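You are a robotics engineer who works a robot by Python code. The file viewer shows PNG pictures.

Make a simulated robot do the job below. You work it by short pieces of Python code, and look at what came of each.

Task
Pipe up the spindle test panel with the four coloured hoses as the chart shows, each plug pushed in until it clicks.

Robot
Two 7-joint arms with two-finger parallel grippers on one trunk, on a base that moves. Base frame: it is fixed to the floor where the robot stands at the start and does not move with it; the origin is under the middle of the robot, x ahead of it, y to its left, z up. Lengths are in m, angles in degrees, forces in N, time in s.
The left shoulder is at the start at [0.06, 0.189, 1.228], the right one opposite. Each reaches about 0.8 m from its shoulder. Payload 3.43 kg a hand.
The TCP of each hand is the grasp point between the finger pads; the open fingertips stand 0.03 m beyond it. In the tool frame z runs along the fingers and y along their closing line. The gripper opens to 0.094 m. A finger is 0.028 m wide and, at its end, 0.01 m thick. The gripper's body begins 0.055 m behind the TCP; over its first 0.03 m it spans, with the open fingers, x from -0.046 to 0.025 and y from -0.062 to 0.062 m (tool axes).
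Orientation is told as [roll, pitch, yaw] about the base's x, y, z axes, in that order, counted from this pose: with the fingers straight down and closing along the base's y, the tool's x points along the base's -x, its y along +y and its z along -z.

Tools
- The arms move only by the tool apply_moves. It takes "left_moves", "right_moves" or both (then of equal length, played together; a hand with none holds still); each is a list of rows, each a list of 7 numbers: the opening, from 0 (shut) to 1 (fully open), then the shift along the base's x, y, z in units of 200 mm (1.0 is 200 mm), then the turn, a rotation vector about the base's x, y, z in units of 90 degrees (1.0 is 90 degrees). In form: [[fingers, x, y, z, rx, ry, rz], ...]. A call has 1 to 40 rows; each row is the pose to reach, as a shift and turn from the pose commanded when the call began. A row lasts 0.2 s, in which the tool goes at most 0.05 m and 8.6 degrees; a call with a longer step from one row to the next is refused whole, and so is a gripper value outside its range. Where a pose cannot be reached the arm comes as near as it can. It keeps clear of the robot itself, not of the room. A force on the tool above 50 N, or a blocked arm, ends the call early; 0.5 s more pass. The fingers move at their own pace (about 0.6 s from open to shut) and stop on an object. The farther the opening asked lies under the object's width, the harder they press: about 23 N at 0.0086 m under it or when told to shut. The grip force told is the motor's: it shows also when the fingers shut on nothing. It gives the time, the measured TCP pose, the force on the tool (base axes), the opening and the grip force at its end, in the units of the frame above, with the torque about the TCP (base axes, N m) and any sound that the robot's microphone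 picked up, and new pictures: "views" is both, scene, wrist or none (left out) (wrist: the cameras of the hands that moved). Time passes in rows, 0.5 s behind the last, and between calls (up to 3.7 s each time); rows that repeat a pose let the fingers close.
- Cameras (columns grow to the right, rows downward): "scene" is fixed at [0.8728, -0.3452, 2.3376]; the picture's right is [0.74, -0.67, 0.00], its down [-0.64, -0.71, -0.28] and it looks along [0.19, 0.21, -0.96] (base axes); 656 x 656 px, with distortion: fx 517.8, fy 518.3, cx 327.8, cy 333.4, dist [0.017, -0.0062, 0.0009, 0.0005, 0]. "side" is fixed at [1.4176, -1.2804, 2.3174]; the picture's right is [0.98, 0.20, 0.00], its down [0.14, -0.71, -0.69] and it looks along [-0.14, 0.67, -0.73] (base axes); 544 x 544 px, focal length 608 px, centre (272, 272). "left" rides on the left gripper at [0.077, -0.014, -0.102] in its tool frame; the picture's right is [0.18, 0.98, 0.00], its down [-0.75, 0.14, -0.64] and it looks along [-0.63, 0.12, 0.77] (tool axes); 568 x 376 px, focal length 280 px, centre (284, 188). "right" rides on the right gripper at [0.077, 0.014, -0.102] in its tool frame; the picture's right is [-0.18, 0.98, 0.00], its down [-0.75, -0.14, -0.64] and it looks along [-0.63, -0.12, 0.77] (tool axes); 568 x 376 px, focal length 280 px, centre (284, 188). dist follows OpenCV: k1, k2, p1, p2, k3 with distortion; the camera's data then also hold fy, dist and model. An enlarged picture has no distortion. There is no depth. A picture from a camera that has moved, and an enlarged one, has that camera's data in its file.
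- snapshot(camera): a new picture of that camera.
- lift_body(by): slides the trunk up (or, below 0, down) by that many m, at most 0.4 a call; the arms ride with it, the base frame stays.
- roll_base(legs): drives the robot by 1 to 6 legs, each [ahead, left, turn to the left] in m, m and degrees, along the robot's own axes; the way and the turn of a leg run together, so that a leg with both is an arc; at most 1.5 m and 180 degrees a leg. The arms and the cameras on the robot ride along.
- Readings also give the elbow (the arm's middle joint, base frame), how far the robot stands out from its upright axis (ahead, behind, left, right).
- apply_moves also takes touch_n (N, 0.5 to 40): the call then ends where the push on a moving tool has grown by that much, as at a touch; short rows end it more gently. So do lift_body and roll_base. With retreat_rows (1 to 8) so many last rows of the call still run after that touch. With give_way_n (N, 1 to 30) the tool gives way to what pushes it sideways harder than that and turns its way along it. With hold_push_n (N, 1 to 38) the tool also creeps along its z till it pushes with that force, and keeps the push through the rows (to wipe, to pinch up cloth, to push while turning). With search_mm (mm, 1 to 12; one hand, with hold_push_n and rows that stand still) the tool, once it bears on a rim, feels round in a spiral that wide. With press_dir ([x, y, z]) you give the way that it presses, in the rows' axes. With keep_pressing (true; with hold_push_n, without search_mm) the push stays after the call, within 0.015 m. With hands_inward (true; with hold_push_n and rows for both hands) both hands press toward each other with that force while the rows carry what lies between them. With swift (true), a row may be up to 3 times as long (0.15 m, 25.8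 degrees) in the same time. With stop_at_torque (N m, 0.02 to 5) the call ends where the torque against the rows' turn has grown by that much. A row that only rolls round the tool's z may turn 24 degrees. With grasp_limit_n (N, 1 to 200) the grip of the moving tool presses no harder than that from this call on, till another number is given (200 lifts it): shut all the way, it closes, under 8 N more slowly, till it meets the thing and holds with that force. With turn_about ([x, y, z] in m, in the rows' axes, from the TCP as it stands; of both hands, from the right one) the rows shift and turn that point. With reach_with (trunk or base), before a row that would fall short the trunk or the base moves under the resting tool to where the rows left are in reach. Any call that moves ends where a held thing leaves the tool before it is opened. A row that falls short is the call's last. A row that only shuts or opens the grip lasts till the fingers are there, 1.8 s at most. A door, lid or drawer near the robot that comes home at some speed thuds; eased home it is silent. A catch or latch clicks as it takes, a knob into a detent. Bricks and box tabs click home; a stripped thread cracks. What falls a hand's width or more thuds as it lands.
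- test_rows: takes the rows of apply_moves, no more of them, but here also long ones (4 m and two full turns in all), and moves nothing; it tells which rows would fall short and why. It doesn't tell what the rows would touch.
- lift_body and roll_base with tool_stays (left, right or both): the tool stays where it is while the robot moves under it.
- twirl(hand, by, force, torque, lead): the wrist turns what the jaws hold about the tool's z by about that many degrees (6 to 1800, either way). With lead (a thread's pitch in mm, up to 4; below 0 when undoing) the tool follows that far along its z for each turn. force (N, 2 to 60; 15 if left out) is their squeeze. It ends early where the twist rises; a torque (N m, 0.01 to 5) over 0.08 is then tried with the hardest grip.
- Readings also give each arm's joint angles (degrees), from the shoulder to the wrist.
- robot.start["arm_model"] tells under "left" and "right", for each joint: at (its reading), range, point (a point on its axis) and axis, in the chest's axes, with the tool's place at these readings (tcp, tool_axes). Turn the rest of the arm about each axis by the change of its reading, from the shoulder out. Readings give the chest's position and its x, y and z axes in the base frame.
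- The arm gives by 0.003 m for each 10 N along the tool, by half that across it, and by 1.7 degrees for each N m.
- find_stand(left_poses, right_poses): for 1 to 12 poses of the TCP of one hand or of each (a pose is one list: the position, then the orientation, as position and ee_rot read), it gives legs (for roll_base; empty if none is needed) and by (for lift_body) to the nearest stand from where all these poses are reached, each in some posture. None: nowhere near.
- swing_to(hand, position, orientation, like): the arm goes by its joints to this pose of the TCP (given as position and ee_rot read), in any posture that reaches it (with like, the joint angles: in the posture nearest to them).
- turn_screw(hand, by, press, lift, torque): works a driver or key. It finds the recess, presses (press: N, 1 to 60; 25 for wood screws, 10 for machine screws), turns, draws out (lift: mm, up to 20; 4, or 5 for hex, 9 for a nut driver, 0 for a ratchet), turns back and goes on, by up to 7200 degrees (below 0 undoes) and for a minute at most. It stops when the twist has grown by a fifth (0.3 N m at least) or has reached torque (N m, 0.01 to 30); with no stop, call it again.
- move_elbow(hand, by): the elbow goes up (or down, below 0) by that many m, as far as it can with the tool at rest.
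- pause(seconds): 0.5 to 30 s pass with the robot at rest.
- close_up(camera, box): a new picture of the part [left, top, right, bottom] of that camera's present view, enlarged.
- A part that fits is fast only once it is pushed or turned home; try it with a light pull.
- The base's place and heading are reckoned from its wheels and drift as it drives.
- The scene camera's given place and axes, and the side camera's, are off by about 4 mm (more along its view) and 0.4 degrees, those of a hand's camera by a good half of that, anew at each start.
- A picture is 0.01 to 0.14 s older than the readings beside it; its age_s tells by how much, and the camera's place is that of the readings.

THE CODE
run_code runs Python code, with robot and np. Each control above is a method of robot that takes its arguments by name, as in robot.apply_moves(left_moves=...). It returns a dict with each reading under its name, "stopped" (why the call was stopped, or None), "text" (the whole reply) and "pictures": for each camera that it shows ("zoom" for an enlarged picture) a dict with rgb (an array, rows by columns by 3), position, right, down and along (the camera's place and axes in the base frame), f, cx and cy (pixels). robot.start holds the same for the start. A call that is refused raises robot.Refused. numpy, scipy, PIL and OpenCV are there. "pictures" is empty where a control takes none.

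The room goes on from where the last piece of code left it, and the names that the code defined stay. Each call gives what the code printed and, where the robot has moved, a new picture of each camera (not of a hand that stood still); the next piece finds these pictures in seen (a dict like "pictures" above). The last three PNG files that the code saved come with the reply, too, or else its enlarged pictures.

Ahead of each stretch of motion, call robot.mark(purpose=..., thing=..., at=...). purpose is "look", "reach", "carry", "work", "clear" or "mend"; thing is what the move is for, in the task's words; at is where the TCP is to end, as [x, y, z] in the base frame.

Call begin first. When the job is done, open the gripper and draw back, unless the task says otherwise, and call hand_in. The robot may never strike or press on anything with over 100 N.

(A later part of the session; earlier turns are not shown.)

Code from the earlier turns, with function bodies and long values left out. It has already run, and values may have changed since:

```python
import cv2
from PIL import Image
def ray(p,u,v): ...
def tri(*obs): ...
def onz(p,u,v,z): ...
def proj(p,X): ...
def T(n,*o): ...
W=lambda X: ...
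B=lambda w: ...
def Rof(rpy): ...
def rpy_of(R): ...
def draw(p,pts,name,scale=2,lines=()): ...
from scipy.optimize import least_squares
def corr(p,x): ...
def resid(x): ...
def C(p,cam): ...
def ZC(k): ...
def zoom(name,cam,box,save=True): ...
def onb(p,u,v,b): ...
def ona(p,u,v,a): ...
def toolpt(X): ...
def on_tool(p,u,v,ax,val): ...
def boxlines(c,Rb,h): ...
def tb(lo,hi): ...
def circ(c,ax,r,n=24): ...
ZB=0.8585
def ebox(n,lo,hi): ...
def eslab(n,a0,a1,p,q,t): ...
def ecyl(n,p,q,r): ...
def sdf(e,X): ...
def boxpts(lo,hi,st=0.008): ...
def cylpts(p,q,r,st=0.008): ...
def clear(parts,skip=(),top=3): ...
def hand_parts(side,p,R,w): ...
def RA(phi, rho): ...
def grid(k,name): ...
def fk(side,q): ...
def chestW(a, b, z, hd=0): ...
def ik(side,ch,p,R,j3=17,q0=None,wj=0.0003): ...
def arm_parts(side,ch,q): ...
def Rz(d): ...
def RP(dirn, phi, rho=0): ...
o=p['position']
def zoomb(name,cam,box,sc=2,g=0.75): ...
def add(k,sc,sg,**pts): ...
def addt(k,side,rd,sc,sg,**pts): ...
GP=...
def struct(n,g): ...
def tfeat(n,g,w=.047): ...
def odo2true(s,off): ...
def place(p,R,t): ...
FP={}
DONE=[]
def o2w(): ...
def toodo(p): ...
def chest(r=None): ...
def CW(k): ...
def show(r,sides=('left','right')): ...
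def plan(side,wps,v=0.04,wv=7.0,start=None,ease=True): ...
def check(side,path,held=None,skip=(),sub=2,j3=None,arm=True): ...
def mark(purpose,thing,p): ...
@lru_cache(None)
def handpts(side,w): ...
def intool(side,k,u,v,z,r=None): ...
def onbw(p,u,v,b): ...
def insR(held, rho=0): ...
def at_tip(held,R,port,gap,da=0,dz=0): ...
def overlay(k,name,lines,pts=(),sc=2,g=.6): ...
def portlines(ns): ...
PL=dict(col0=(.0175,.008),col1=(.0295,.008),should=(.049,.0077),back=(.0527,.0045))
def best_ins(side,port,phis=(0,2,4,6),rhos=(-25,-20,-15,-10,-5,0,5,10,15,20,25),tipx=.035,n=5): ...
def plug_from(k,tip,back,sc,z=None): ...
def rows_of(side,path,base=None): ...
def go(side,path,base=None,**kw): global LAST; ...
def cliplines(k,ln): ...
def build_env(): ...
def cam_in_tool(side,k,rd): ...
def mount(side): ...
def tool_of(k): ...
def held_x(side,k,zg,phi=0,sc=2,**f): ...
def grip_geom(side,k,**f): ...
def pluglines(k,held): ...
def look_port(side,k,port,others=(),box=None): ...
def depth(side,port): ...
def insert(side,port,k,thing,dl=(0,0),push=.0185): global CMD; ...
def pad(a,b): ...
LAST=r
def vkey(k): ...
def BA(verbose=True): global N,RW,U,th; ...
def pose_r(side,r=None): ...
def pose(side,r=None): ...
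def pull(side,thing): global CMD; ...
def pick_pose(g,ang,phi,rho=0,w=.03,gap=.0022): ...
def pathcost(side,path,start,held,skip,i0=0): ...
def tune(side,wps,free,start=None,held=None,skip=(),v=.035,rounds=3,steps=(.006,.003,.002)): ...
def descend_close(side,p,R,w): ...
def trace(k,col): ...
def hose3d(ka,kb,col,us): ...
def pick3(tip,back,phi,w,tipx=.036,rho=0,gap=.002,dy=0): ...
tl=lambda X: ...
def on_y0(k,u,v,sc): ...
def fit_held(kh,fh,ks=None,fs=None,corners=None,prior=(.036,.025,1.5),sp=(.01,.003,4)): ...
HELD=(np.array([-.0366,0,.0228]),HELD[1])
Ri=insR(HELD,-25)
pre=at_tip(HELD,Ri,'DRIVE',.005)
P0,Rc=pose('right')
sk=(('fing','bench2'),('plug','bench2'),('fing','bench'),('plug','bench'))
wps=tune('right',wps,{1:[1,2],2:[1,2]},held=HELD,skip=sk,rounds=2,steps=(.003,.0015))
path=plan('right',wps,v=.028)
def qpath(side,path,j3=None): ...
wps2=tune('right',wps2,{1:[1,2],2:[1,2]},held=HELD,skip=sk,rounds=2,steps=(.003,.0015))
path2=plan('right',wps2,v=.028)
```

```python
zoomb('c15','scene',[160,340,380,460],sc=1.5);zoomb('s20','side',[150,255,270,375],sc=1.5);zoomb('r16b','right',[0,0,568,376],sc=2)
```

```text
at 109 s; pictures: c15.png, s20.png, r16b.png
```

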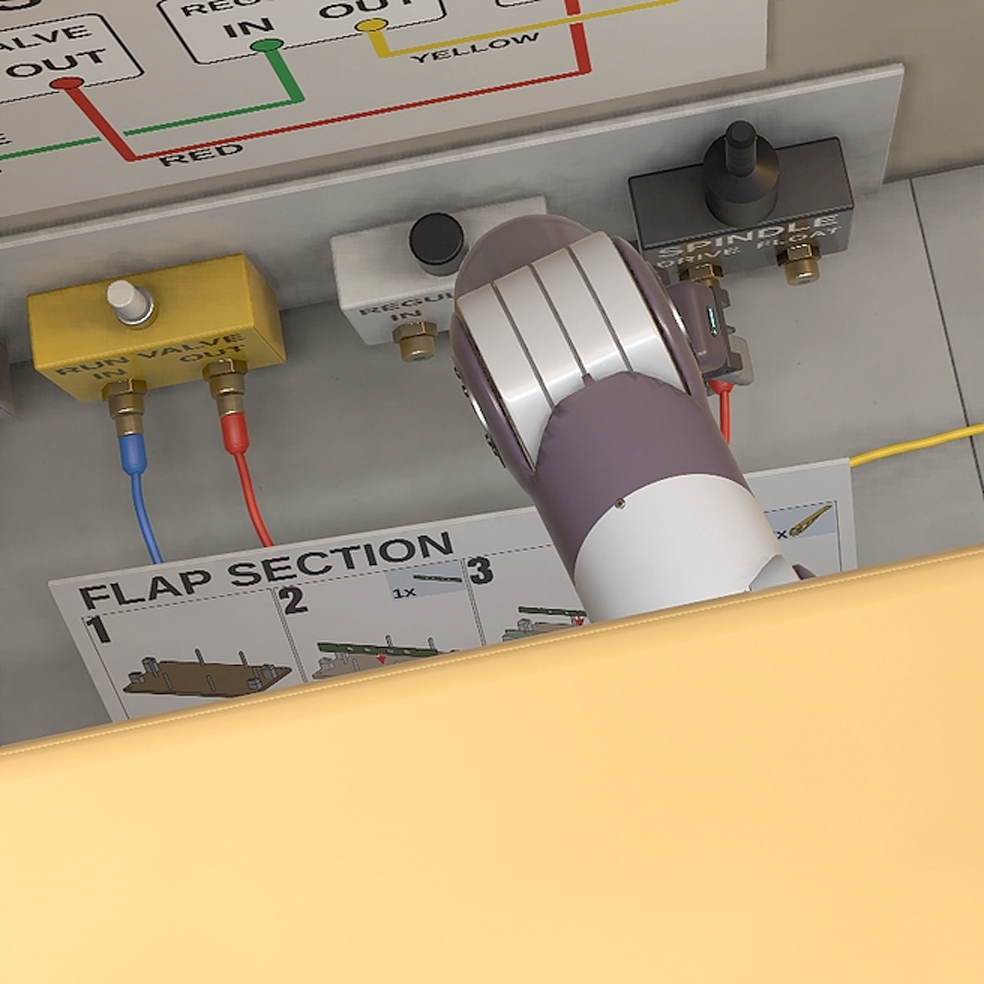

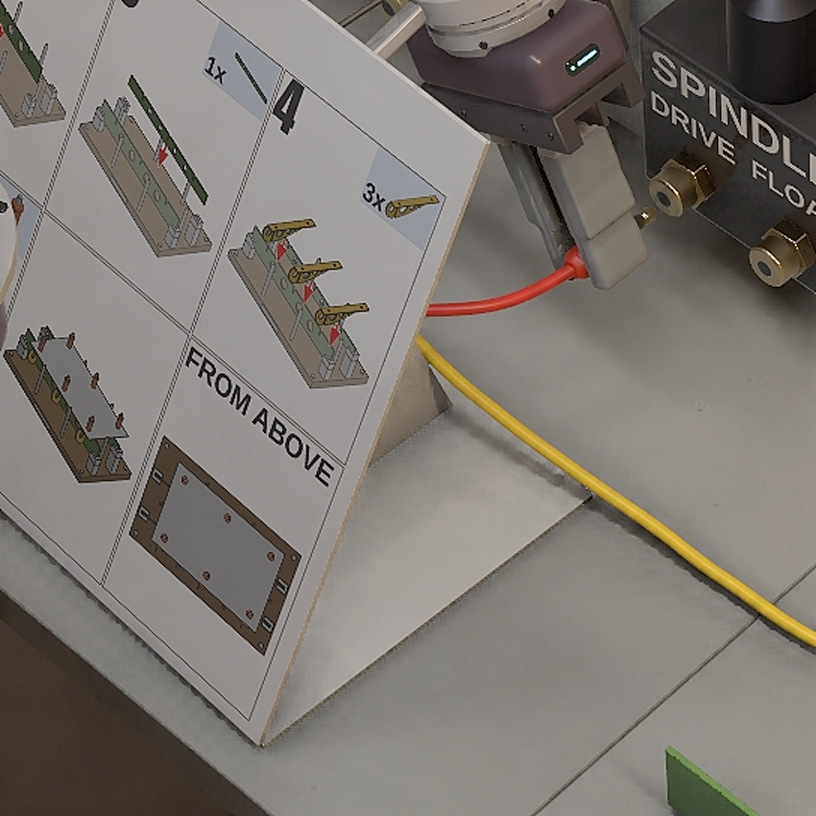

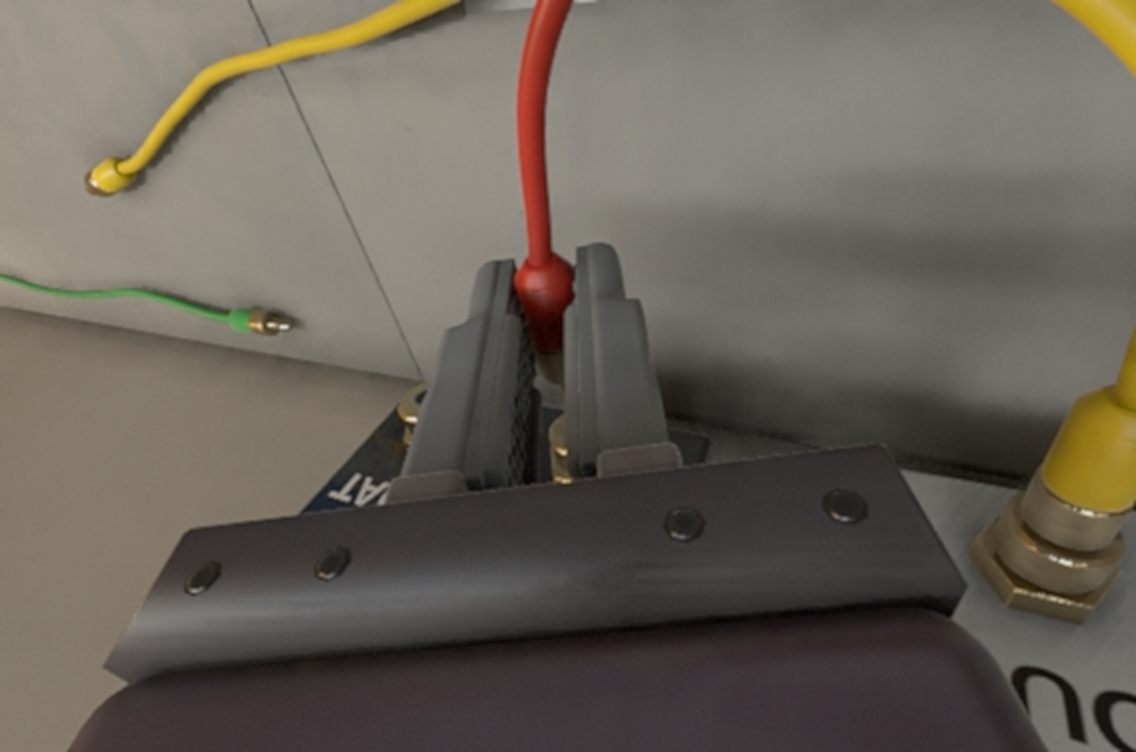

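```python
print('old',W(FP['sign_tl']),W(FP['sign_tr']),W(FP['sign_br']))
print('tr',tri((CW('c15'),849/1.5,459/1.5),(CW('s20'),488/1.5,144/1.5)))
print('tl',onz(CW('c15'),49/1.5,581/1.5,1.1232),'tr',onz(CW('c15'),849/1.5,459/1.5,1.1232))
print('br',onz(CW('s20'),262/1.5,744/1.5,ZB+.003),'plate',onz(CW('s20'),591/1.5,496/1.5,ZB+.003),'gusset foot',onz(CW('s20'),452/1.5,406/1.5,ZB+.003))
print('old plate',onz(CW('s9'),448,384,ZB+.003),'old gusset foot',onz(CW('s9'),319,310,ZB+.003))
# tip against the port in the side view
Pk,Rk=tool_of('r16a');t=Pk+Rk@HELD[0];ps=CW('s19')
print('tip pred',proj(ps,t)*1.5,'back pred',proj(ps,t-[0,.0527,0])*1.5,'port',proj(ps,struct('DRIVE',GP))*1.5)
for d in np.eye(3)*.001:print((proj(ps,t+d)-proj(ps,t))*1.5,(proj(CW('r16a'),t+d)-proj(CW('r16a'),t))*2)
```

```text
old [0.613  0.3728 1.1231] [1.0321 0.3708 1.1233] [1.0306 0.223  0.8615]
tr (array([1.0257, 0.3445, 1.1212]), [0.0003, 0.0003])
tl [0.6074 0.366  1.1232] tr [1.0256 0.3444 1.1232]
br [1.0183 0.1962 0.8613] plate [1.0283 0.3847 0.8613] gusset foot [0.9454 0.3793 0.8613]
old plate [1.0327 0.4116 0.8613] old gusset foot [0.9501 0.402  0.8613]
tip pred [397.6896 307.5773] back pred [178.9861 481.0889] port [411.4816 292.3923]
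[4.2741 2.9457] [-6.9755 -1.2746]
[ 4.089  -3.2441] [1.3363 5.5587]
[-0.1655 -3.9726] [-3.1124  5.2933]
at 109 s; pictures: none, as the robot has not moved
```

```python
zoomb('s21','side',[230,280,254,304],sc=1.5,g=.6);zoomb('r16c','right',[180,170,330,269],g=.5)
overlay('r16c','o1',portlines(['DRIVE','FLOAT']),g=.5)
print({n:proj(CW('r16c'),struct(n,GP))*2 for n in('DRIVE','FLOAT')})
```

```text
{'DRIVE': array([843.8986, 314.662 ]), 'FLOAT': array([248.0995, 201.1419])}
at 109 s; pictures: s21.png, r16c.png, o1.png
```

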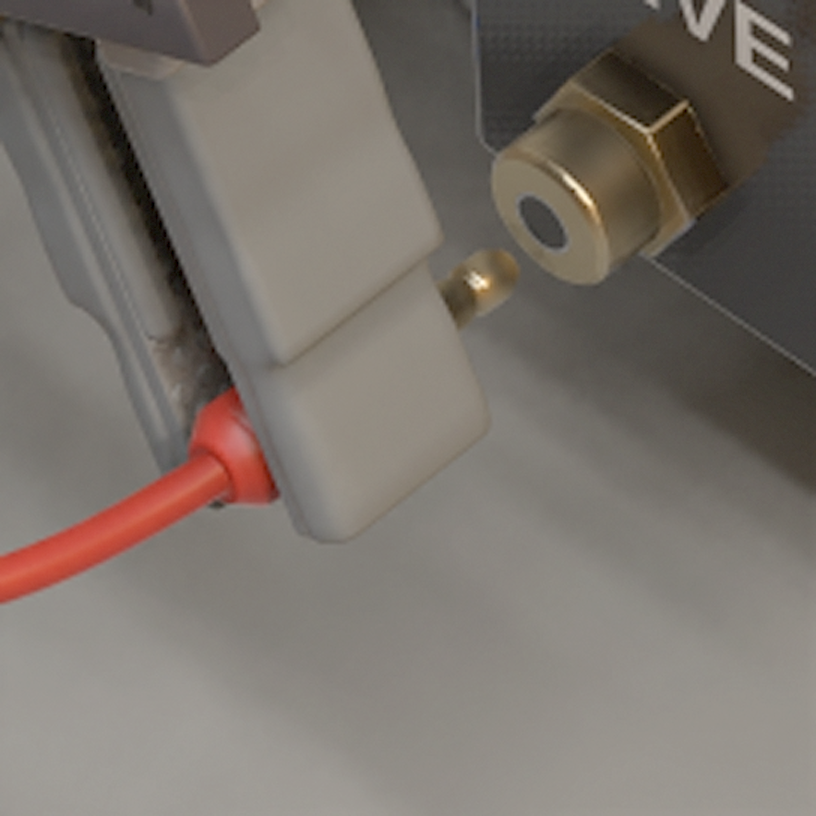

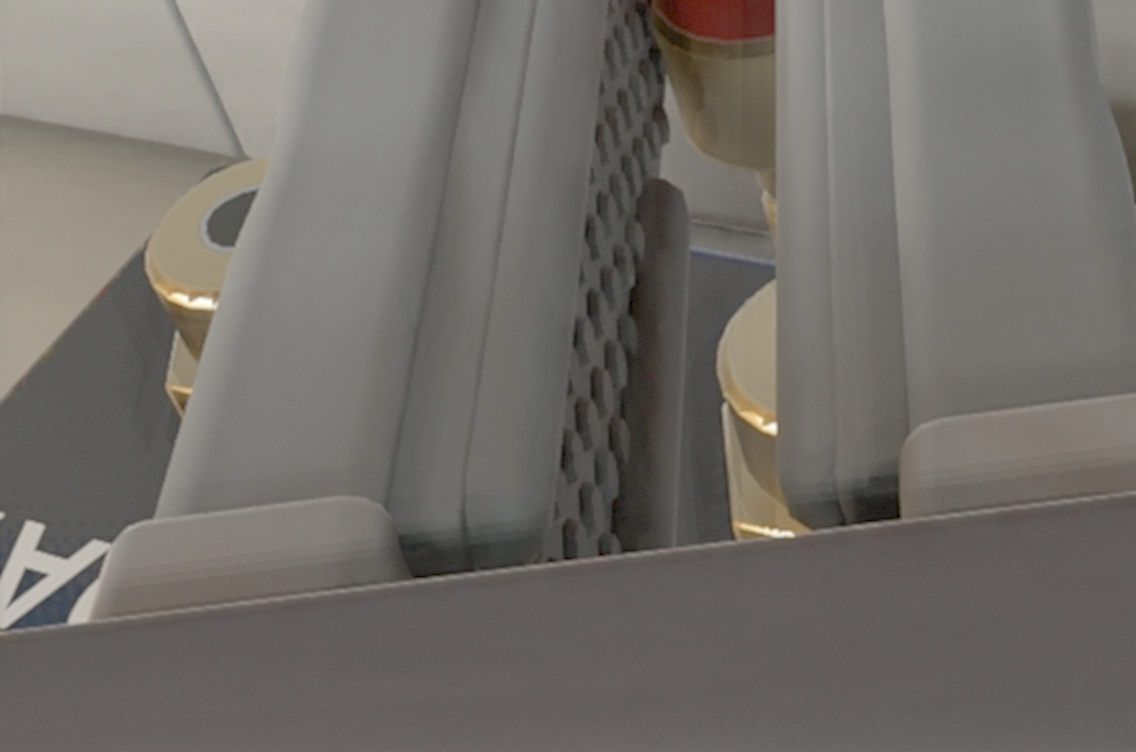

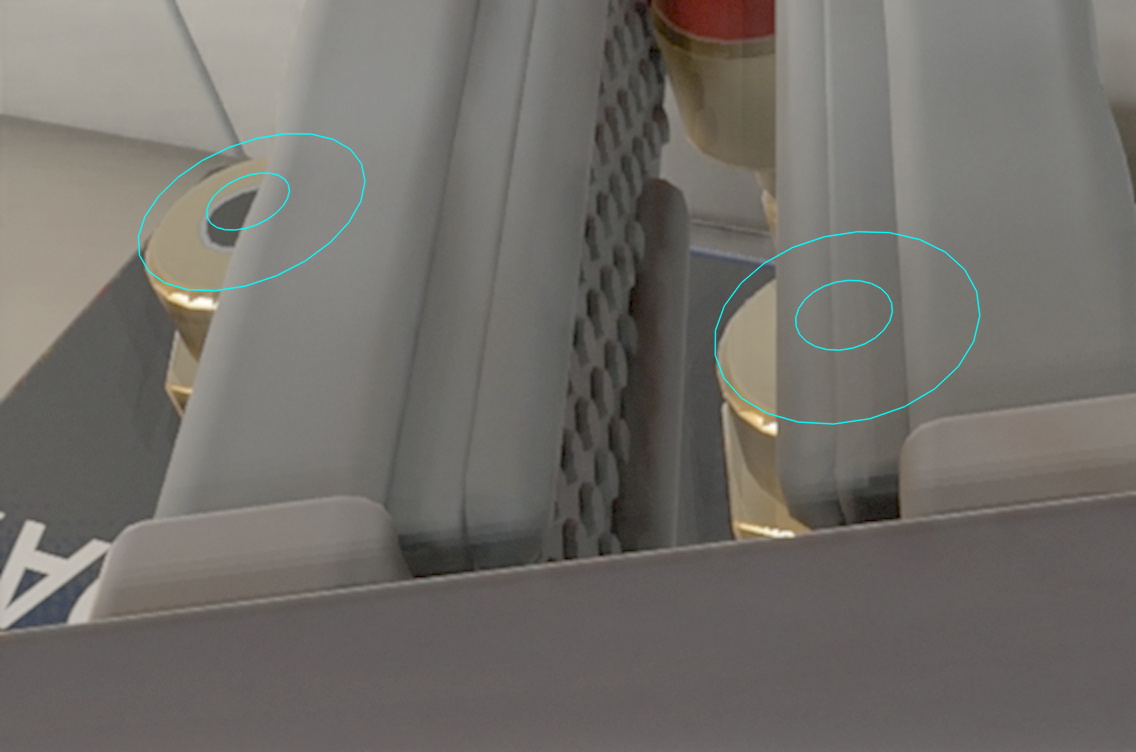

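```python
def joint_fit(port,kh,fh,kp,fp,ks,fs,port_s,prior,sp=(.002,.002,2.5)):
    Pk,Rk=tool_of(kh);ph=CW(kh);pp=CW(kp);ps=CW(ks);off=np.array(port_s)/1.5-proj(ps,struct(port,GP))
    def geo(x):
        f=np.radians(x[2]);ax=np.array([-np.cos(f),0,-np.sin(f)]);up=np.array([np.sin(f),0,-np.cos(f)]);return np.array([0,x[6],x[1]])+x[0]*ax,ax,up
    def res(x):
        t,ax,up=geo(x);d=x[3:6];r=[]
        for n,(u,v) in fh.items():
            s,rad=PL[n];r.append((proj(ph,Pk+Rk@(t-s*ax+rad*up))[1]*2-v)/4)
        for n,uv in fp.items():r+=list((proj(pp,struct(n,GP)-d)*2-uv)/4)
        for s,uv in fs:r+=list((proj(ps,Pk+d+Rk@(t-s*ax))+off-np.array(uv)/1.5)*1.5/3)
        return np.r_[r,(x[:3]-prior)/np.array(sp),d/.0012,x[6]/.0004]
    s=least_squares(res,np.r_[prior,0,0,0,0],x_scale=[.001,.001,1,.001,.001,.001,.001]);t,ax,up=geo(s.x)
    e=Pk+s.x[3:6]+Rk@t-struct(port,GP);print('tipx,zg,phi,d,y',s.x,s.fun.round(1),'\ntip-port',e,'axis',Rk@ax);return (t,ax),s.x[3:6],e
H2,dd,e=joint_fit('DRIVE','r16a',dict(col0=(765,414),col1=(745,333),should=(715,186),back=(710,141)),'r16c',dict(FLOAT=(246,216),DRIVE=(841,329)),'s21',[(.0045,(489,277)),(.0105,(456,303)),(.0527,(222,470))],(543,222),(.0366,.0228,.4))
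```

```text
tipx,zg,phi,d,y [ 0.0357  0.0224 -2.3696 -0.0002 -0.001  -0.0006  0.0001] [ 0.1  0.8  0.3 -0.6  0.  -0.6 -0.1 -0.1  0.5  0.1  0.4 -0.5 -0.9  0.8
 -0.4 -0.2 -1.1 -0.2 -0.9 -0.5  0.2] 
tip-port [ 0.0008 -0.006  -0.0017] axis [ 0.0202  0.9988 -0.0445]
at 109 s; pictures: none, as the robot has not moved
```

```python
def insert2(side,port,e,thing,Rt=None,push=.0185):
    """e: tip minus port, as seen"""
    global CMD
    P0,Rc=pose(side);Rt=Rc if Rt is None else Rt;tip0=P0+Rc@HELD[0];port0=tip0-e
    ds=[d for d in(-.0035,.001,.005,.008,.0105) if d>e[1]+.0005]
    path=[(port0+[0,d,0]-Rt@HELD[0],Rt,0) for d in ds]
    mark('work',thing,port0+[0,.0175,0]-Rt@HELD[0])
    r=go(side,path,touch_n=7);P0,Rc=pose(side);d=P0+Rc@HELD[0]-port0;print('depth',d)
    if d[1]<.006: print('NOT IN THE BORE');return r
    n=int(np.ceil(push/.0022))
    r=go(side,[(P0+[0,push*(i+1)/n,0],Rc,0) for i in range(n)],touch_n=25);P1,R1=pose(side);print('depth',P1+R1@HELD[0]-port0)
    return r
HELD=H2;Rt=RA(-2.0,-25)
r=insert2('right','DRIVE',e,'red hose plug into SPINDLE DRIVE',Rt)
if 'snap' in r['text']: r=pull('right','light pull on the red plug in SPINDLE DRIVE')
zoomb('r17a','right',[190,100,390,232]);zoomb('s22','side',[150,255,270,375],sc=1.5)
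```

```text
t 110.4 stopped None chest [0.7877 0.0207 1.3479]
right [0.966  0.4613 0.9539] x [ 0.01  -1.    -0.022] z [ 0.419  0.024 -0.907] F [-0.2 -5.3  0.1] T [-0.12  0.03 -0.04] open 0.0146 21.1 q [-14.5, 56.8, 34.6, 75.1, -54.9, 30.2, 66.1]
  > right joints allow a turn about the tool's z of: [120.0, -250.0]
depth [ 0.0002  0.0069 -0.0007]
t 112.7 stopped None chest [0.7886 0.018  1.347 ]
right [0.9675 0.4746 0.954 ] x [ 0.007 -1.    -0.012] z [ 0.421  0.014 -0.907] F [ -1.2 -16.7   0.3] T [-0.27  0.05 -0.14] open 0.0146 21.5 q [-13.9, 60.0, 31.1, 72.8, -50.6, 32.1, 60.7]
  > right joints allow a turn about the tool's z of: [120.0, -240.0]
  > heard: snap
depth [ 0.0018  0.02   -0.0009]
t 114.0 stopped None chest [0.7887 0.0251 1.3474]
right [0.9675 0.4739 0.9543] x [ 0.013 -0.999 -0.034] z [ 0.417  0.036 -0.908] F [ 2.6 11.6 -3.9] T [ 0.08  0.01 -0.02] open 0.0145 21.3 q [-14.3, 57.3, 34.1, 73.8, -54.9, 30.4, 65.6]
  > left_mean force: [0.12, -0.1, 0.08]
  > right_mean force: [7.58, 7.28, -3.76]
  > right joints allow a turn about the tool's z of: [120.0, -240.0]
moved [ 0.0001 -0.0007  0.0003] mean F [ 2.9 10.1 -3.8]
at 114 s; pictures: scene, right, side, r17a.png, s22.png
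```

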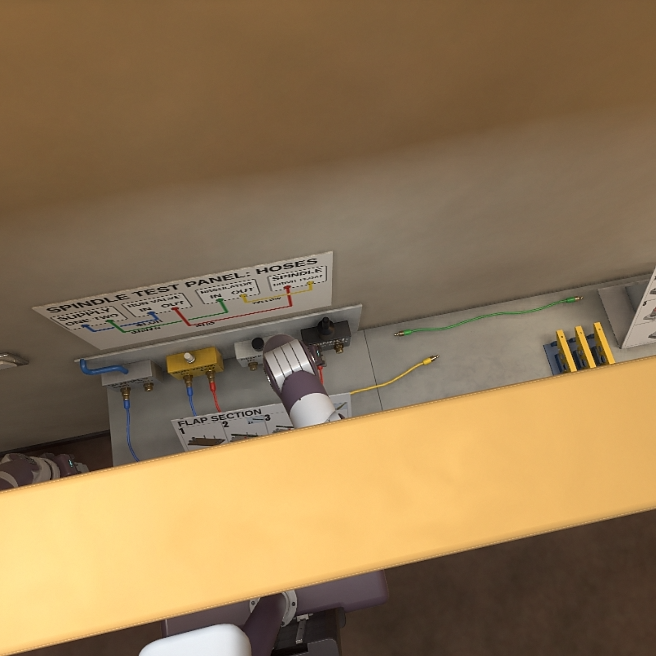

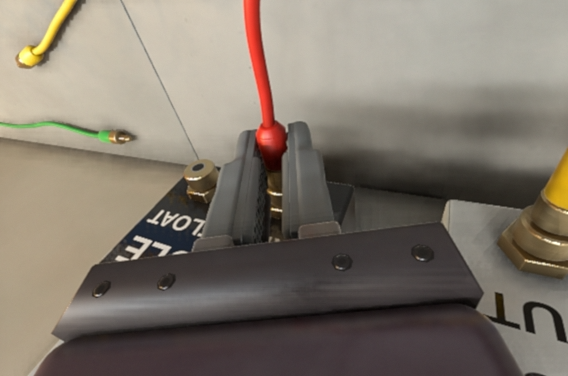

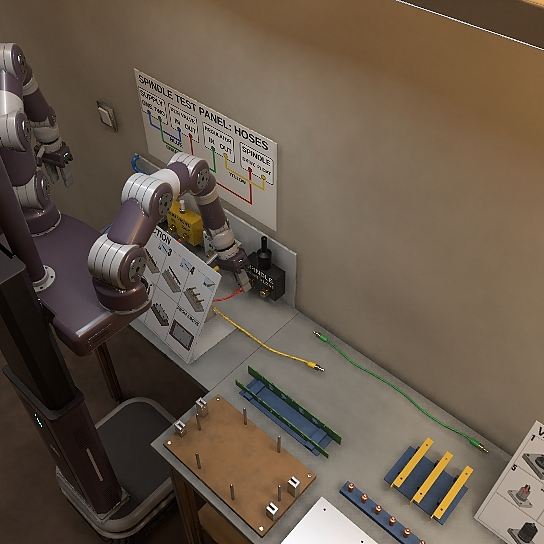

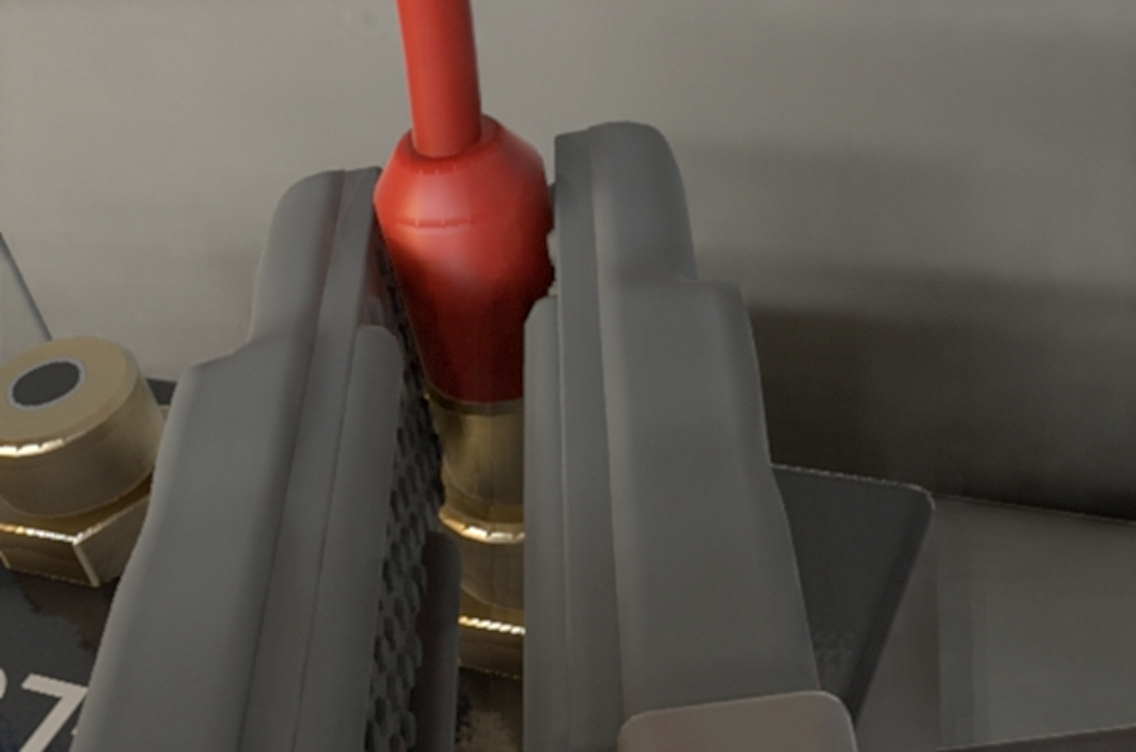

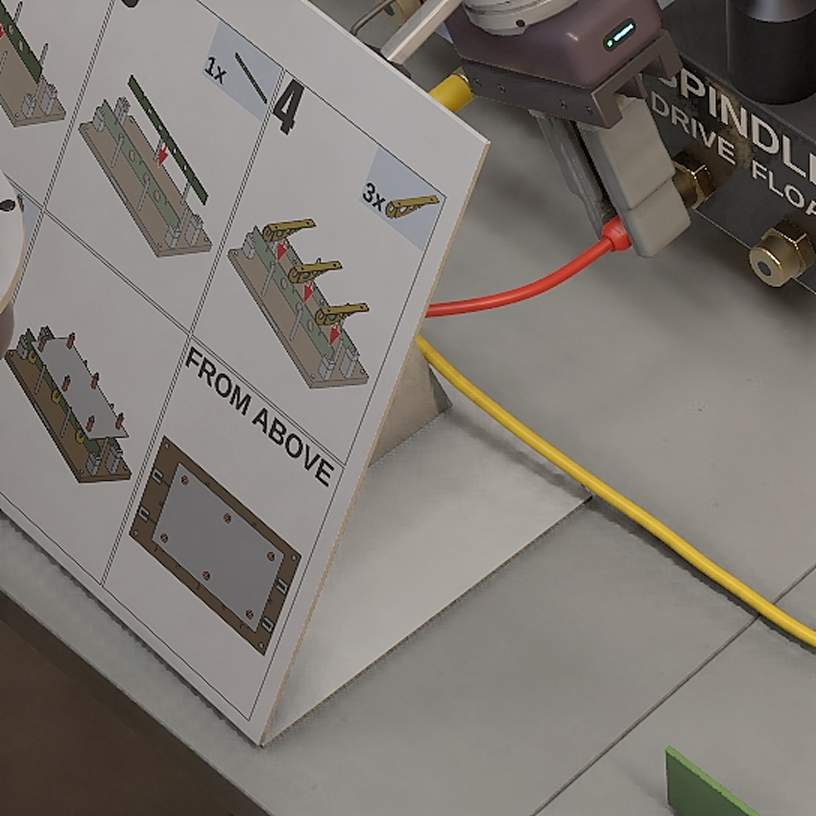

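```python
DONE.append('DRIVE')
from scipy.optimize import minimize
EI=1.3e-3;LH=.49;NS=36;ds=LH/NS
def seg_d(X,g):  # distance to gusset wall: from edge point g toward -b
    dy=np.maximum(X[:,1]-g[1],0);dx=X[:,0]-g[0];d=np.sqrt(dx*dx+dy*dy)+1e-9;return d,np.stack([dx/d,dy/d],1)
def rod(A,hA,Bp,hB,th0,gus,board=.265):
    """A start (heading hA), Bp end (heading hB on arrival); th0 initial headings"""
    K=3e3;sub=np.array([.25,.5,.75,1.])
    def geom(t):
        T=np.stack([np.cos(t),np.sin(t)],1)*ds;X=A+np.r_[[[0,0]],np.cumsum(T,0)];return T,X
    def f(t,out=False):
        T,X=geom(t);tt=np.r_[hA,t,hB];k=np.diff(tt);wt=np.r_[2,np.ones(NS-1),2]
        E=EI/(2*ds)*(wt*k*k).sum();gk=EI/ds*wt*k;G=gk[:-1]-gk[1:]
        Pt=(X[:-1,None,:]+sub[None,:,None]*T[:,None,:]).reshape(-1,2);Fp=np.zeros_like(Pt);Fg=[]
        for g in gus:
            d,n=seg_d(Pt,g);pen=np.maximum(.006-d,0);E+=K/8*(pen**2).sum();fi=K/4*pen[:,None]*n;Fp+=fi;Fg.append(-fi.sum(0))
        pen=np.maximum(board-Pt[:,1],0)*((Pt[:,0]>.6)&(Pt[:,0]<1.02));E+=K/8*(pen**2).sum();Fp[:,1]+=K/4*pen;Fg.append(np.array([0,-(K/4*pen).sum()]))
        e=X[-1]-Bp;E+=K/2*e@e;Fp[-1]-=K*e
        Fp=Fp.reshape(NS,4,2);tot=Fp.sum(1);after=np.r_[np.cumsum(tot[::-1],0)[::-1][1:],[[0,0]]]+(Fp*sub[None,:,None]).sum(1)
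        G=G-(after[:,0]*-T[:,1]+after[:,1]*T[:,0])
        return (X,Fg,E) if out else (E*1e3,G*1e3)
    s=minimize(f,th0,jac=True,method='L-BFGS-B',options=dict(maxiter=4000,maxfun=8000,ftol=1e-13));return s.x,*f(s.x,True)
def run(A,ends,gus,t0=None):
    out=[];t=t0
    for Bp,yaw in ends:
        if t is None:t=np.r_[np.linspace(-np.pi/2,0,6),np.zeros(NS-6)]
        t,X,Fg,E=rod(np.array(A),-np.pi/2,np.array(Bp),np.radians(yaw),t,gus);out.append((Bp,yaw,X,Fg,E))
    return out,t
def interp(keys,n=5):
    o=[]
    for (p,y),(q,z) in zip(keys[:-1],keys[1:]):o+=[(tuple(np.array(p)+(np.array(q)-p)*s),y+(z-y)*s) for s in np.arange(n)/n]
    return o+[keys[-1]]
import matplotlib;matplotlib.use('Agg');import matplotlib.pyplot as plt
fig,ax=plt.subplots(2,1,figsize=(9,9))
G=[np.array([.688,.368]),np.array([.943,.355])]
o,_=run((.678,.455),interp([((1.085,.433),10),((1.035,.42),28),((.99,.42),60),((.9755,.432),90),((.9755,.455),90)],4),G)
for Bp,y,X,Fg,E in o:print('red',np.round(Bp,3),round(y),np.round(Fg,2).tolist());ax[0].plot(*X.T,'r',lw=.5)
o,_=run((.858,.455),interp([((1.27,.43),20),((1.15,.42),35),((1.07,.42),65),((1.037,.432),90),((1.037,.455),90)],4),G)
for Bp,y,X,Fg,E in o:print('yel',np.round(Bp,3),round(y),np.round(Fg,2).tolist());ax[1].plot(*X.T,'y',lw=.7)
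for a in ax:
    a.set_aspect('equal')
    for g in G:a.plot([g[0]]*2,[g[1],.22],'k')
plt.savefig('rod.png',dpi=90)
```

```text
Traceback (most recent call last):
  File "code88", line 34, in <module>
    import matplotlib;matplotlib.use('Agg');import matplotlib.pyplot as plt
    ^^^^^^^^^^^^^^^^^
ModuleNotFoundError: No module named 'matplotlib'
at 114 s; pictures: none, as the robot has not moved
```

```python
def plot(curves,G,name='rod'):
    im=np.full((520,1400,3),255,np.uint8);q=lambda p:(int((p[0]-.38)*1400),int((.55-p[1])*1400))
    for X,c in curves:cv2.polylines(im,[np.array([q(p) for p in X])],False,c,1,cv2.LINE_AA)
    for g in G:cv2.line(im,q(g),q((g[0],.22)),(0,0,0),3)
    cv2.line(im,q((.4,.511)),q((1.07,.511)),(0,0,0),2)
    Image.fromarray(im).save(name+'.png')
G=[np.array([.688,.368]),np.array([.943,.355])];cv=[]
o,_=run((.678,.455),interp([((1.085,.433),10),((1.035,.42),28),((.99,.42),60),((.9755,.432),90),((.9755,.455),90)],4),G)
for Bp,y,X,Fg,E in o:print('red',np.round(Bp,3),round(y),np.round(Fg,2).tolist());cv.append((X,(255,0,0)))
plot(cv,G,'rod1');cv=[]
o,_=run((.858,.455),interp([((1.27,.43),20),((1.15,.42),35),((1.07,.42),65),((1.037,.432),90),((1.037,.455),90)],4),G)
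for Bp,y,X,Fg,E in o:print('yel',np.round(Bp,3),round(y),np.round(Fg,2).tolist());cv.append((X,(200,160,0)))
plot(cv,G,'rod2')
```

```text
red [1.085 0.433] 10 [[-0.0, -0.0], [-0.0, -0.0], [0.0, -0.0]]
red [1.072 0.43 ] 14 [[-0.0, -0.0], [-0.0, -0.0], [0.0, -0.0]]
red [1.06  0.426] 19 [[-0.0, -0.0], [-0.0, -0.0], [0.0, -0.0]]
red [1.047 0.423] 24 [[-0.0, -0.0], [0.02, -0.03], [0.0, -0.0]]
red [1.035 0.42 ] 28 [[-0.0, -0.0], [0.03, -0.06], [0.0, -0.0]]
red [1.024 0.42 ] 36 [[-0.05, -0.03], [0.07, -0.1], [0.0, -0.0]]
red [1.012 0.42 ] 44 [[-0.09, -0.03], [0.12, -0.13], [0.0, -0.0]]
red [1.001 0.42 ] 52 [[-0.12, -0.04], [0.17, -0.14], [0.0, -0.0]]
red [0.99 0.42] 60 [[-0.13, -0.03], [0.18, -0.18], [0.0, -0.0]]
red [0.986 0.423] 68 [[-0.13, -0.03], [0.22, -0.16], [0.0, -0.0]]
red [0.983 0.426] 75 [[-0.12, -0.03], [0.25, -0.18], [0.0, -0.0]]
red [0.979 0.429] 82 [[-0.11, -0.03], [0.23, -0.25], [0.0, -0.0]]
red [0.976 0.432] 90 [[-0.1, -0.03], [0.29, -0.19], [0.0, -0.0]]
red [0.976 0.438] 90 [[-0.07, -0.03], [0.2, -0.21], [0.0, -0.0]]
red [0.976 0.444] 90 [[-0.03, -0.02], [0.17, -0.1], [0.0, -0.0]]
red [0.976 0.449] 90 [[-0.0, -0.0], [0.1, -0.12], [0.0, -0.0]]
red [0.976 0.455] 90 [[-0.0, -0.0], [0.08, -0.06], [0.0, -0.0]]
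yel [1.27 0.43] 20 [[-0.0, -0.0], [-0.11, -0.26], [0.0, -0.0]]
yel [1.24  0.428] 24 [[-0.0, -0.0], [-0.25, -0.0], [0.0, -0.0]]
yel [1.21  0.425] 28 [[-0.0, -0.0], [-0.2, -0.0], [0.0, -0.0]]
yel [1.18  0.422] 31 [[-0.0, -0.0], [-0.17, -0.0], [0.0, -0.0]]
yel [1.15 0.42] 35 [[-0.0, -0.0], [-0.14, -0.0], [0.0, -0.0]]
yel [1.13 0.42] 42 [[-0.0, -0.0], [-0.11, -0.0], [0.0, -0.13]]
yel [1.11 0.42] 50 [[-0.0, -0.0], [-0.11, -0.0], [0.0, -0.31]]
yel [1.09 0.42] 58 [[-0.0, -0.0], [-0.09, -0.0], [0.0, -0.4]]
yel [1.07 0.42] 65 [[-0.0, -0.0], [-0.1, -0.0], [0.0, -0.48]]
yel [1.062 0.423] 71 [[-0.0, -0.0], [-0.05, -0.0], [0.0, -0.45]]
yel [1.054 0.426] 78 [[-0.0, -0.0], [-0.01, -0.0], [0.0, -0.42]]
yel [1.045 0.429] 84 [[-0.0, -0.0], [0.04, -0.0], [0.0, -0.38]]
yel [1.037 0.432] 90 [[-0.0, -0.0], [0.08, -0.0], [0.0, -0.35]]
yel [1.037 0.438] 90 [[-0.0, -0.0], [0.12, -0.0], [0.0, -0.26]]
yel [1.037 0.444] 90 [[-0.0, -0.0], [0.17, -0.0], [0.0, -0.16]]
yel [1.037 0.449] 90 [[-0.0, -0.0], [0.22, -0.0], [0.0, -0.05]]
yel [1.037 0.455] 90 [[-0.0, -0.0], [0.26, -0.0], [0.0, -0.0]]
at 114 s; pictures: rod1.png, rod2.png
```

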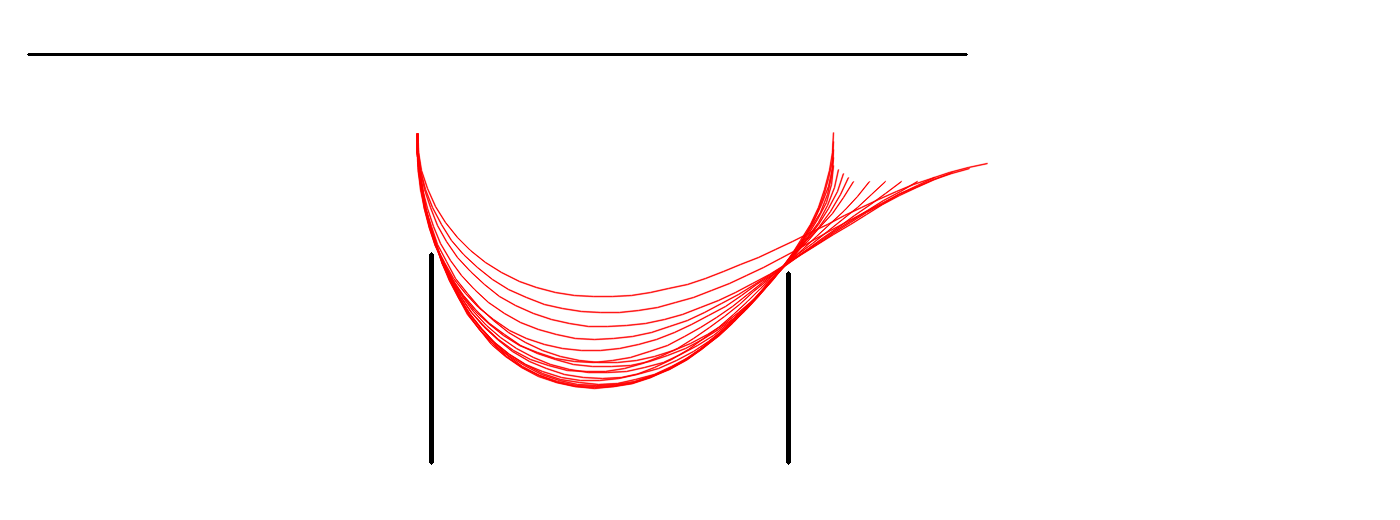

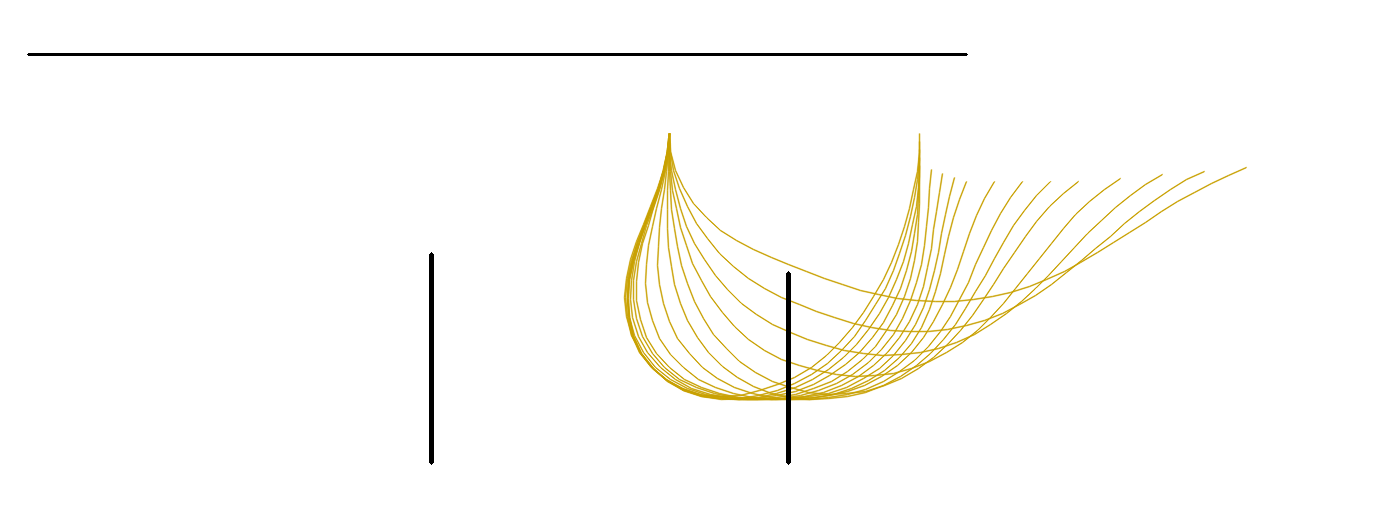

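```python
def rod2(A,Bp,hB,th0,gus,board=.255,iters=60,K=2e3,hA=-np.pi/2):
    sub=np.array([.25,.5,.75,1.]);rad=.008
    def ev(t):
        T=np.stack([np.cos(t),np.sin(t)],1)*ds;X=A+np.r_[[[0,0]],np.cumsum(T,0)];dT=np.stack([-T[:,1],T[:,0]],1)
        Pt=(X[:-1,None,:]+sub[None,:,None]*T[:,None,:]).reshape(-1,2)
        wt=np.sqrt(np.r_[2,np.ones(NS-1),2]*EI/ds);r=[wt*np.diff(np.r_[hA,t,hB])];D=np.zeros((NS+1,NS));D[np.arange(NS),np.arange(NS)]=1;D[np.arange(1,NS+1),np.arange(NS)]-=1;J=[wt[:,None]*D]
        Wm=np.clip((np.repeat(np.arange(NS),4)+np.tile(sub,NS))[:,None]-np.arange(NS)[None,:],0,1);Fg=[];k=np.sqrt(K/4)
        for g in gus:
            d,n=seg_d(Pt,g);m=d<rad;r.append(k*(rad-d[m]));J.append(-k*Wm[m]*(n[m]@dT.T));Fg.append(-(K/4*(rad-d[m])[:,None]*n[m]).sum(0))
        m=(Pt[:,1]<board)&(Pt[:,0]>.6)&(Pt[:,0]<1.02);r.append(k*(board-Pt[m,1]));J.append(-k*Wm[m]*dT[:,1][None,:]);Fg.append(np.array([0,-(K/4*(board-Pt[m,1])).sum()]))
        r.append(np.sqrt(K)*(X[-1]-Bp));J.append(np.sqrt(K)*dT.T)
        r=np.concatenate(r);return r,np.concatenate(J),X,Fg,Wm,dT
    t=th0.copy();lam=.02;r,J,X,Fg,Wm,dT=ev(t)
    for it in range(iters):
        st=-np.linalg.solve(J.T@J+lam*np.eye(NS),J.T@r);mv=np.abs(np.cumsum(st[:,None]*dT,0)).max()
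        if mv>.002:st*=.002/mv
        o=ev(t+st)
        if o[0]@o[0]<r@r:t=t+st;r,J,X,Fg,Wm,dT=o;lam=max(lam/2,.005)
        else:lam*=4
        if lam>1e4:break
    return t,X,Fg,r@r/2
def run2(A,ends,gus,t=None,every=5,col=(200,160,0),tag=''):
    cv=[]
    if t is None:t=np.r_[np.linspace(-np.pi/2,0,7),np.zeros(NS-7)]
    for i,(Bp,yaw) in enumerate(ends):
        t,X,Fg,E=rod2(np.array(A),np.array(Bp),np.radians(yaw),t,gus,iters=150 if i in(0,len(ends)-1) else 60)
        if i%every==0 or i==len(ends)-1:print(tag,np.round(Bp,3),round(yaw),np.round(Fg,2).tolist(),round(E,4));cv.append((X,col))
    return t,cv
G=[np.array([.688,.368]),np.array([.943,.36])]
t,cv=run2((.858,.455),interp([((1.285,.435),20),((1.15,.44),35),((1.07,.44),65),((1.037,.432),90),((1.037,.455),90)],15),G,tag='yel');plot(cv,G,'rod1');tY=t
t,cv=run2((.508,.455),interp([((.95,.44),10),((.88,.44),30),((.82,.435),60),((.796,.432),90),((.796,.455),90)],12),G,every=6,col=(0,150,0),tag='grn');plot(cv,G,'rod2')
```

```text
yel [1.285 0.435] 20 [[-0.0, -0.0], [-0.05, -0.21], [0.0, -0.0]] 0.0107
yel [1.24  0.437] 25 [[-0.0, -0.0], [-0.21, -0.38], [0.0, -0.0]] 0.0193
yel [1.195 0.438] 30 [[-0.0, -0.0], [-0.29, -0.43], [0.0, -0.0]] 0.0301
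yel [1.15 0.44] 35 [[-0.0, -0.0], [-0.37, -0.46], [0.0, -0.0]] 0.0417
yel [1.123 0.44 ] 45 [[-0.0, -0.0], [-0.4, -0.47], [0.0, -0.0]] 0.0461
yel [1.097 0.44 ] 55 [[-0.0, -0.0], [-0.42, -0.47], [0.0, -0.0]] 0.0503
yel [1.07 0.44] 65 [[-0.0, -0.0], [-0.45, -0.48], [0.0, -0.0]] 0.0544
yel [1.059 0.437] 73 [[-0.0, -0.0], [-0.45, -0.49], [0.0, -0.0]] 0.0546
yel [1.048 0.435] 82 [[-0.0, -0.0], [-0.45, -0.49], [0.0, -0.0]] 0.0549
yel [1.037 0.432] 90 [[-0.0, -0.0], [-0.44, -0.49], [0.0, -0.0]] 0.0553
yel [1.037 0.44 ] 90 [[-0.0, -0.0], [-0.42, -0.5], [0.0, -0.0]] 0.0541
yel [1.037 0.447] 90 [[-0.0, -0.0], [-0.41, -0.5], [0.0, -0.0]] 0.0528
yel [1.037 0.455] 90 [[-0.0, -0.0], [-0.39, -0.5], [0.0, -0.0]] 0.0515
grn [0.95 0.44] 10 [[-0.0, -0.0], [-0.0, -0.0], [0.0, -0.0]] 0.012
grn [0.915 0.44 ] 20 [[0.06, -0.18], [-0.0, -0.0], [0.0, -0.0]] 0.0132
grn [0.88 0.44] 30 [[0.14, -0.22], [-0.0, -0.0], [0.0, -0.0]] 0.0178
grn [0.85  0.438] 45 [[0.18, -0.29], [-0.0, -0.0], [0.0, -0.0]] 0.0233
grn [0.82  0.435] 60 [[0.21, -0.38], [-0.0, -0.0], [0.0, -0.0]] 0.0298
grn [0.808 0.434] 75 [[0.21, -0.47], [-0.0, -0.0], [0.0, -0.0]] 0.0367
grn [0.796 0.432] 90 [[0.24, -0.57], [-0.0, -0.0], [0.0, -0.0]] 0.0451
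grn [0.796 0.444] 90 [[0.22, -0.52], [-0.0, -0.0], [0.0, -0.0]] 0.0404
grn [0.796 0.455] 90 [[0.23, -0.46], [-0.0, -0.0], [0.0, -0.0]] 0.0361
at 114 s; pictures: rod1.png, rod2.png
```

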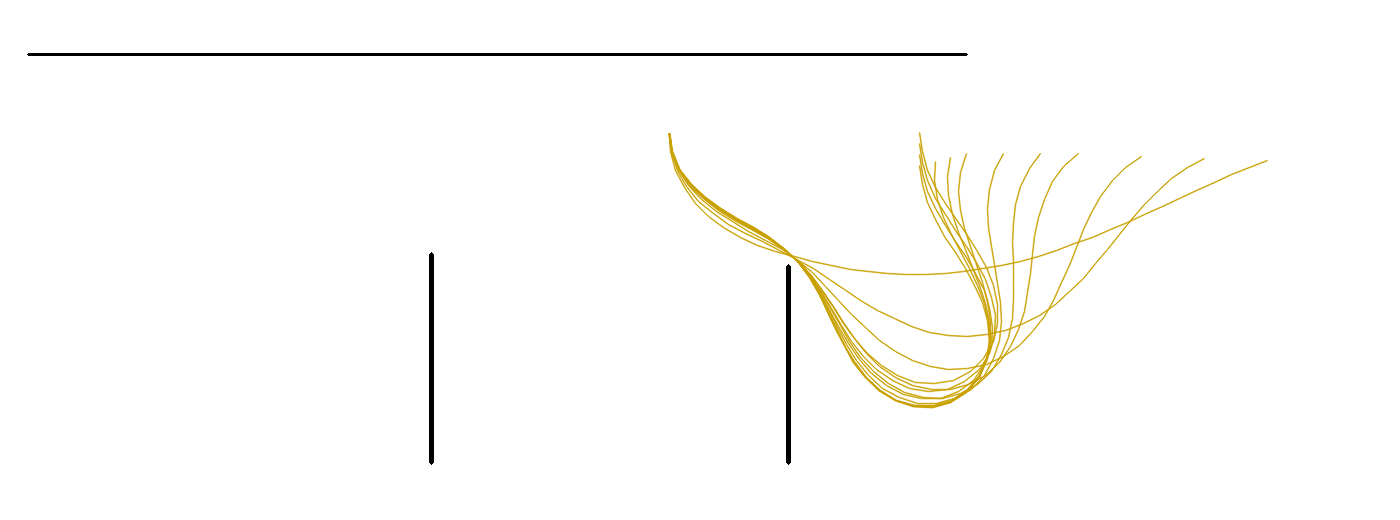

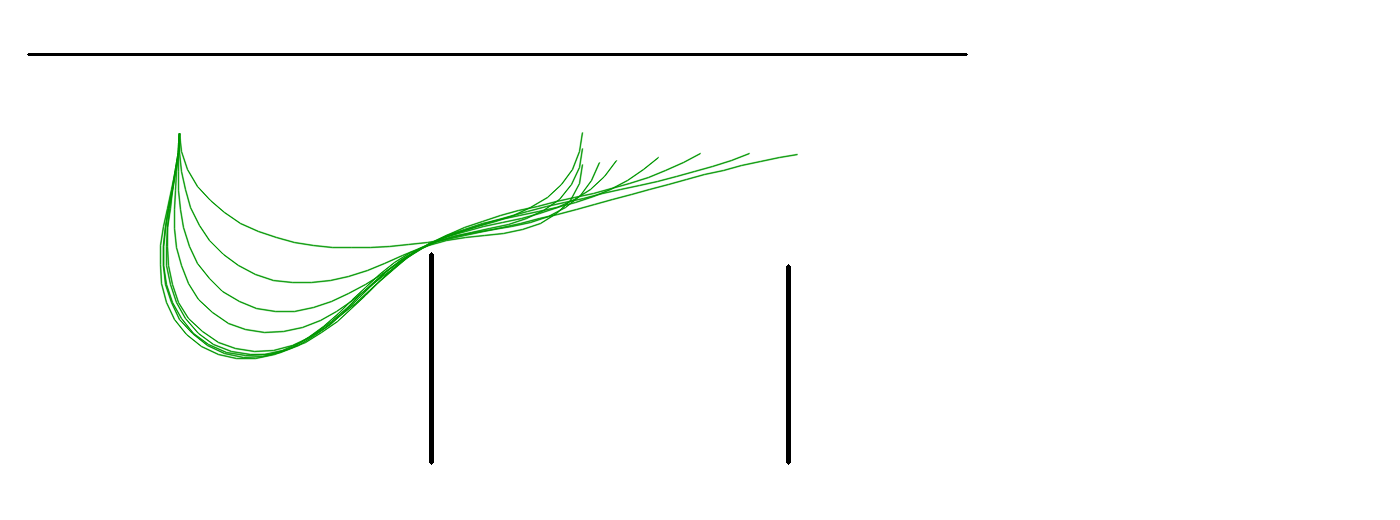

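```python
import shutil, os
print(shutil.which('gcc'), shutil.which('cc'), os.cpu_count())
zoomb('l20','left',[0,0,568,376],sc=2);zoomb('c16','scene',[100,360,240,500],sc=1.5);zoomb('c17','scene',[330,330,450,450],sc=1.5)
```

```text
None None 2
at 114 s; pictures: l20.png, c16.png, c17.png
```

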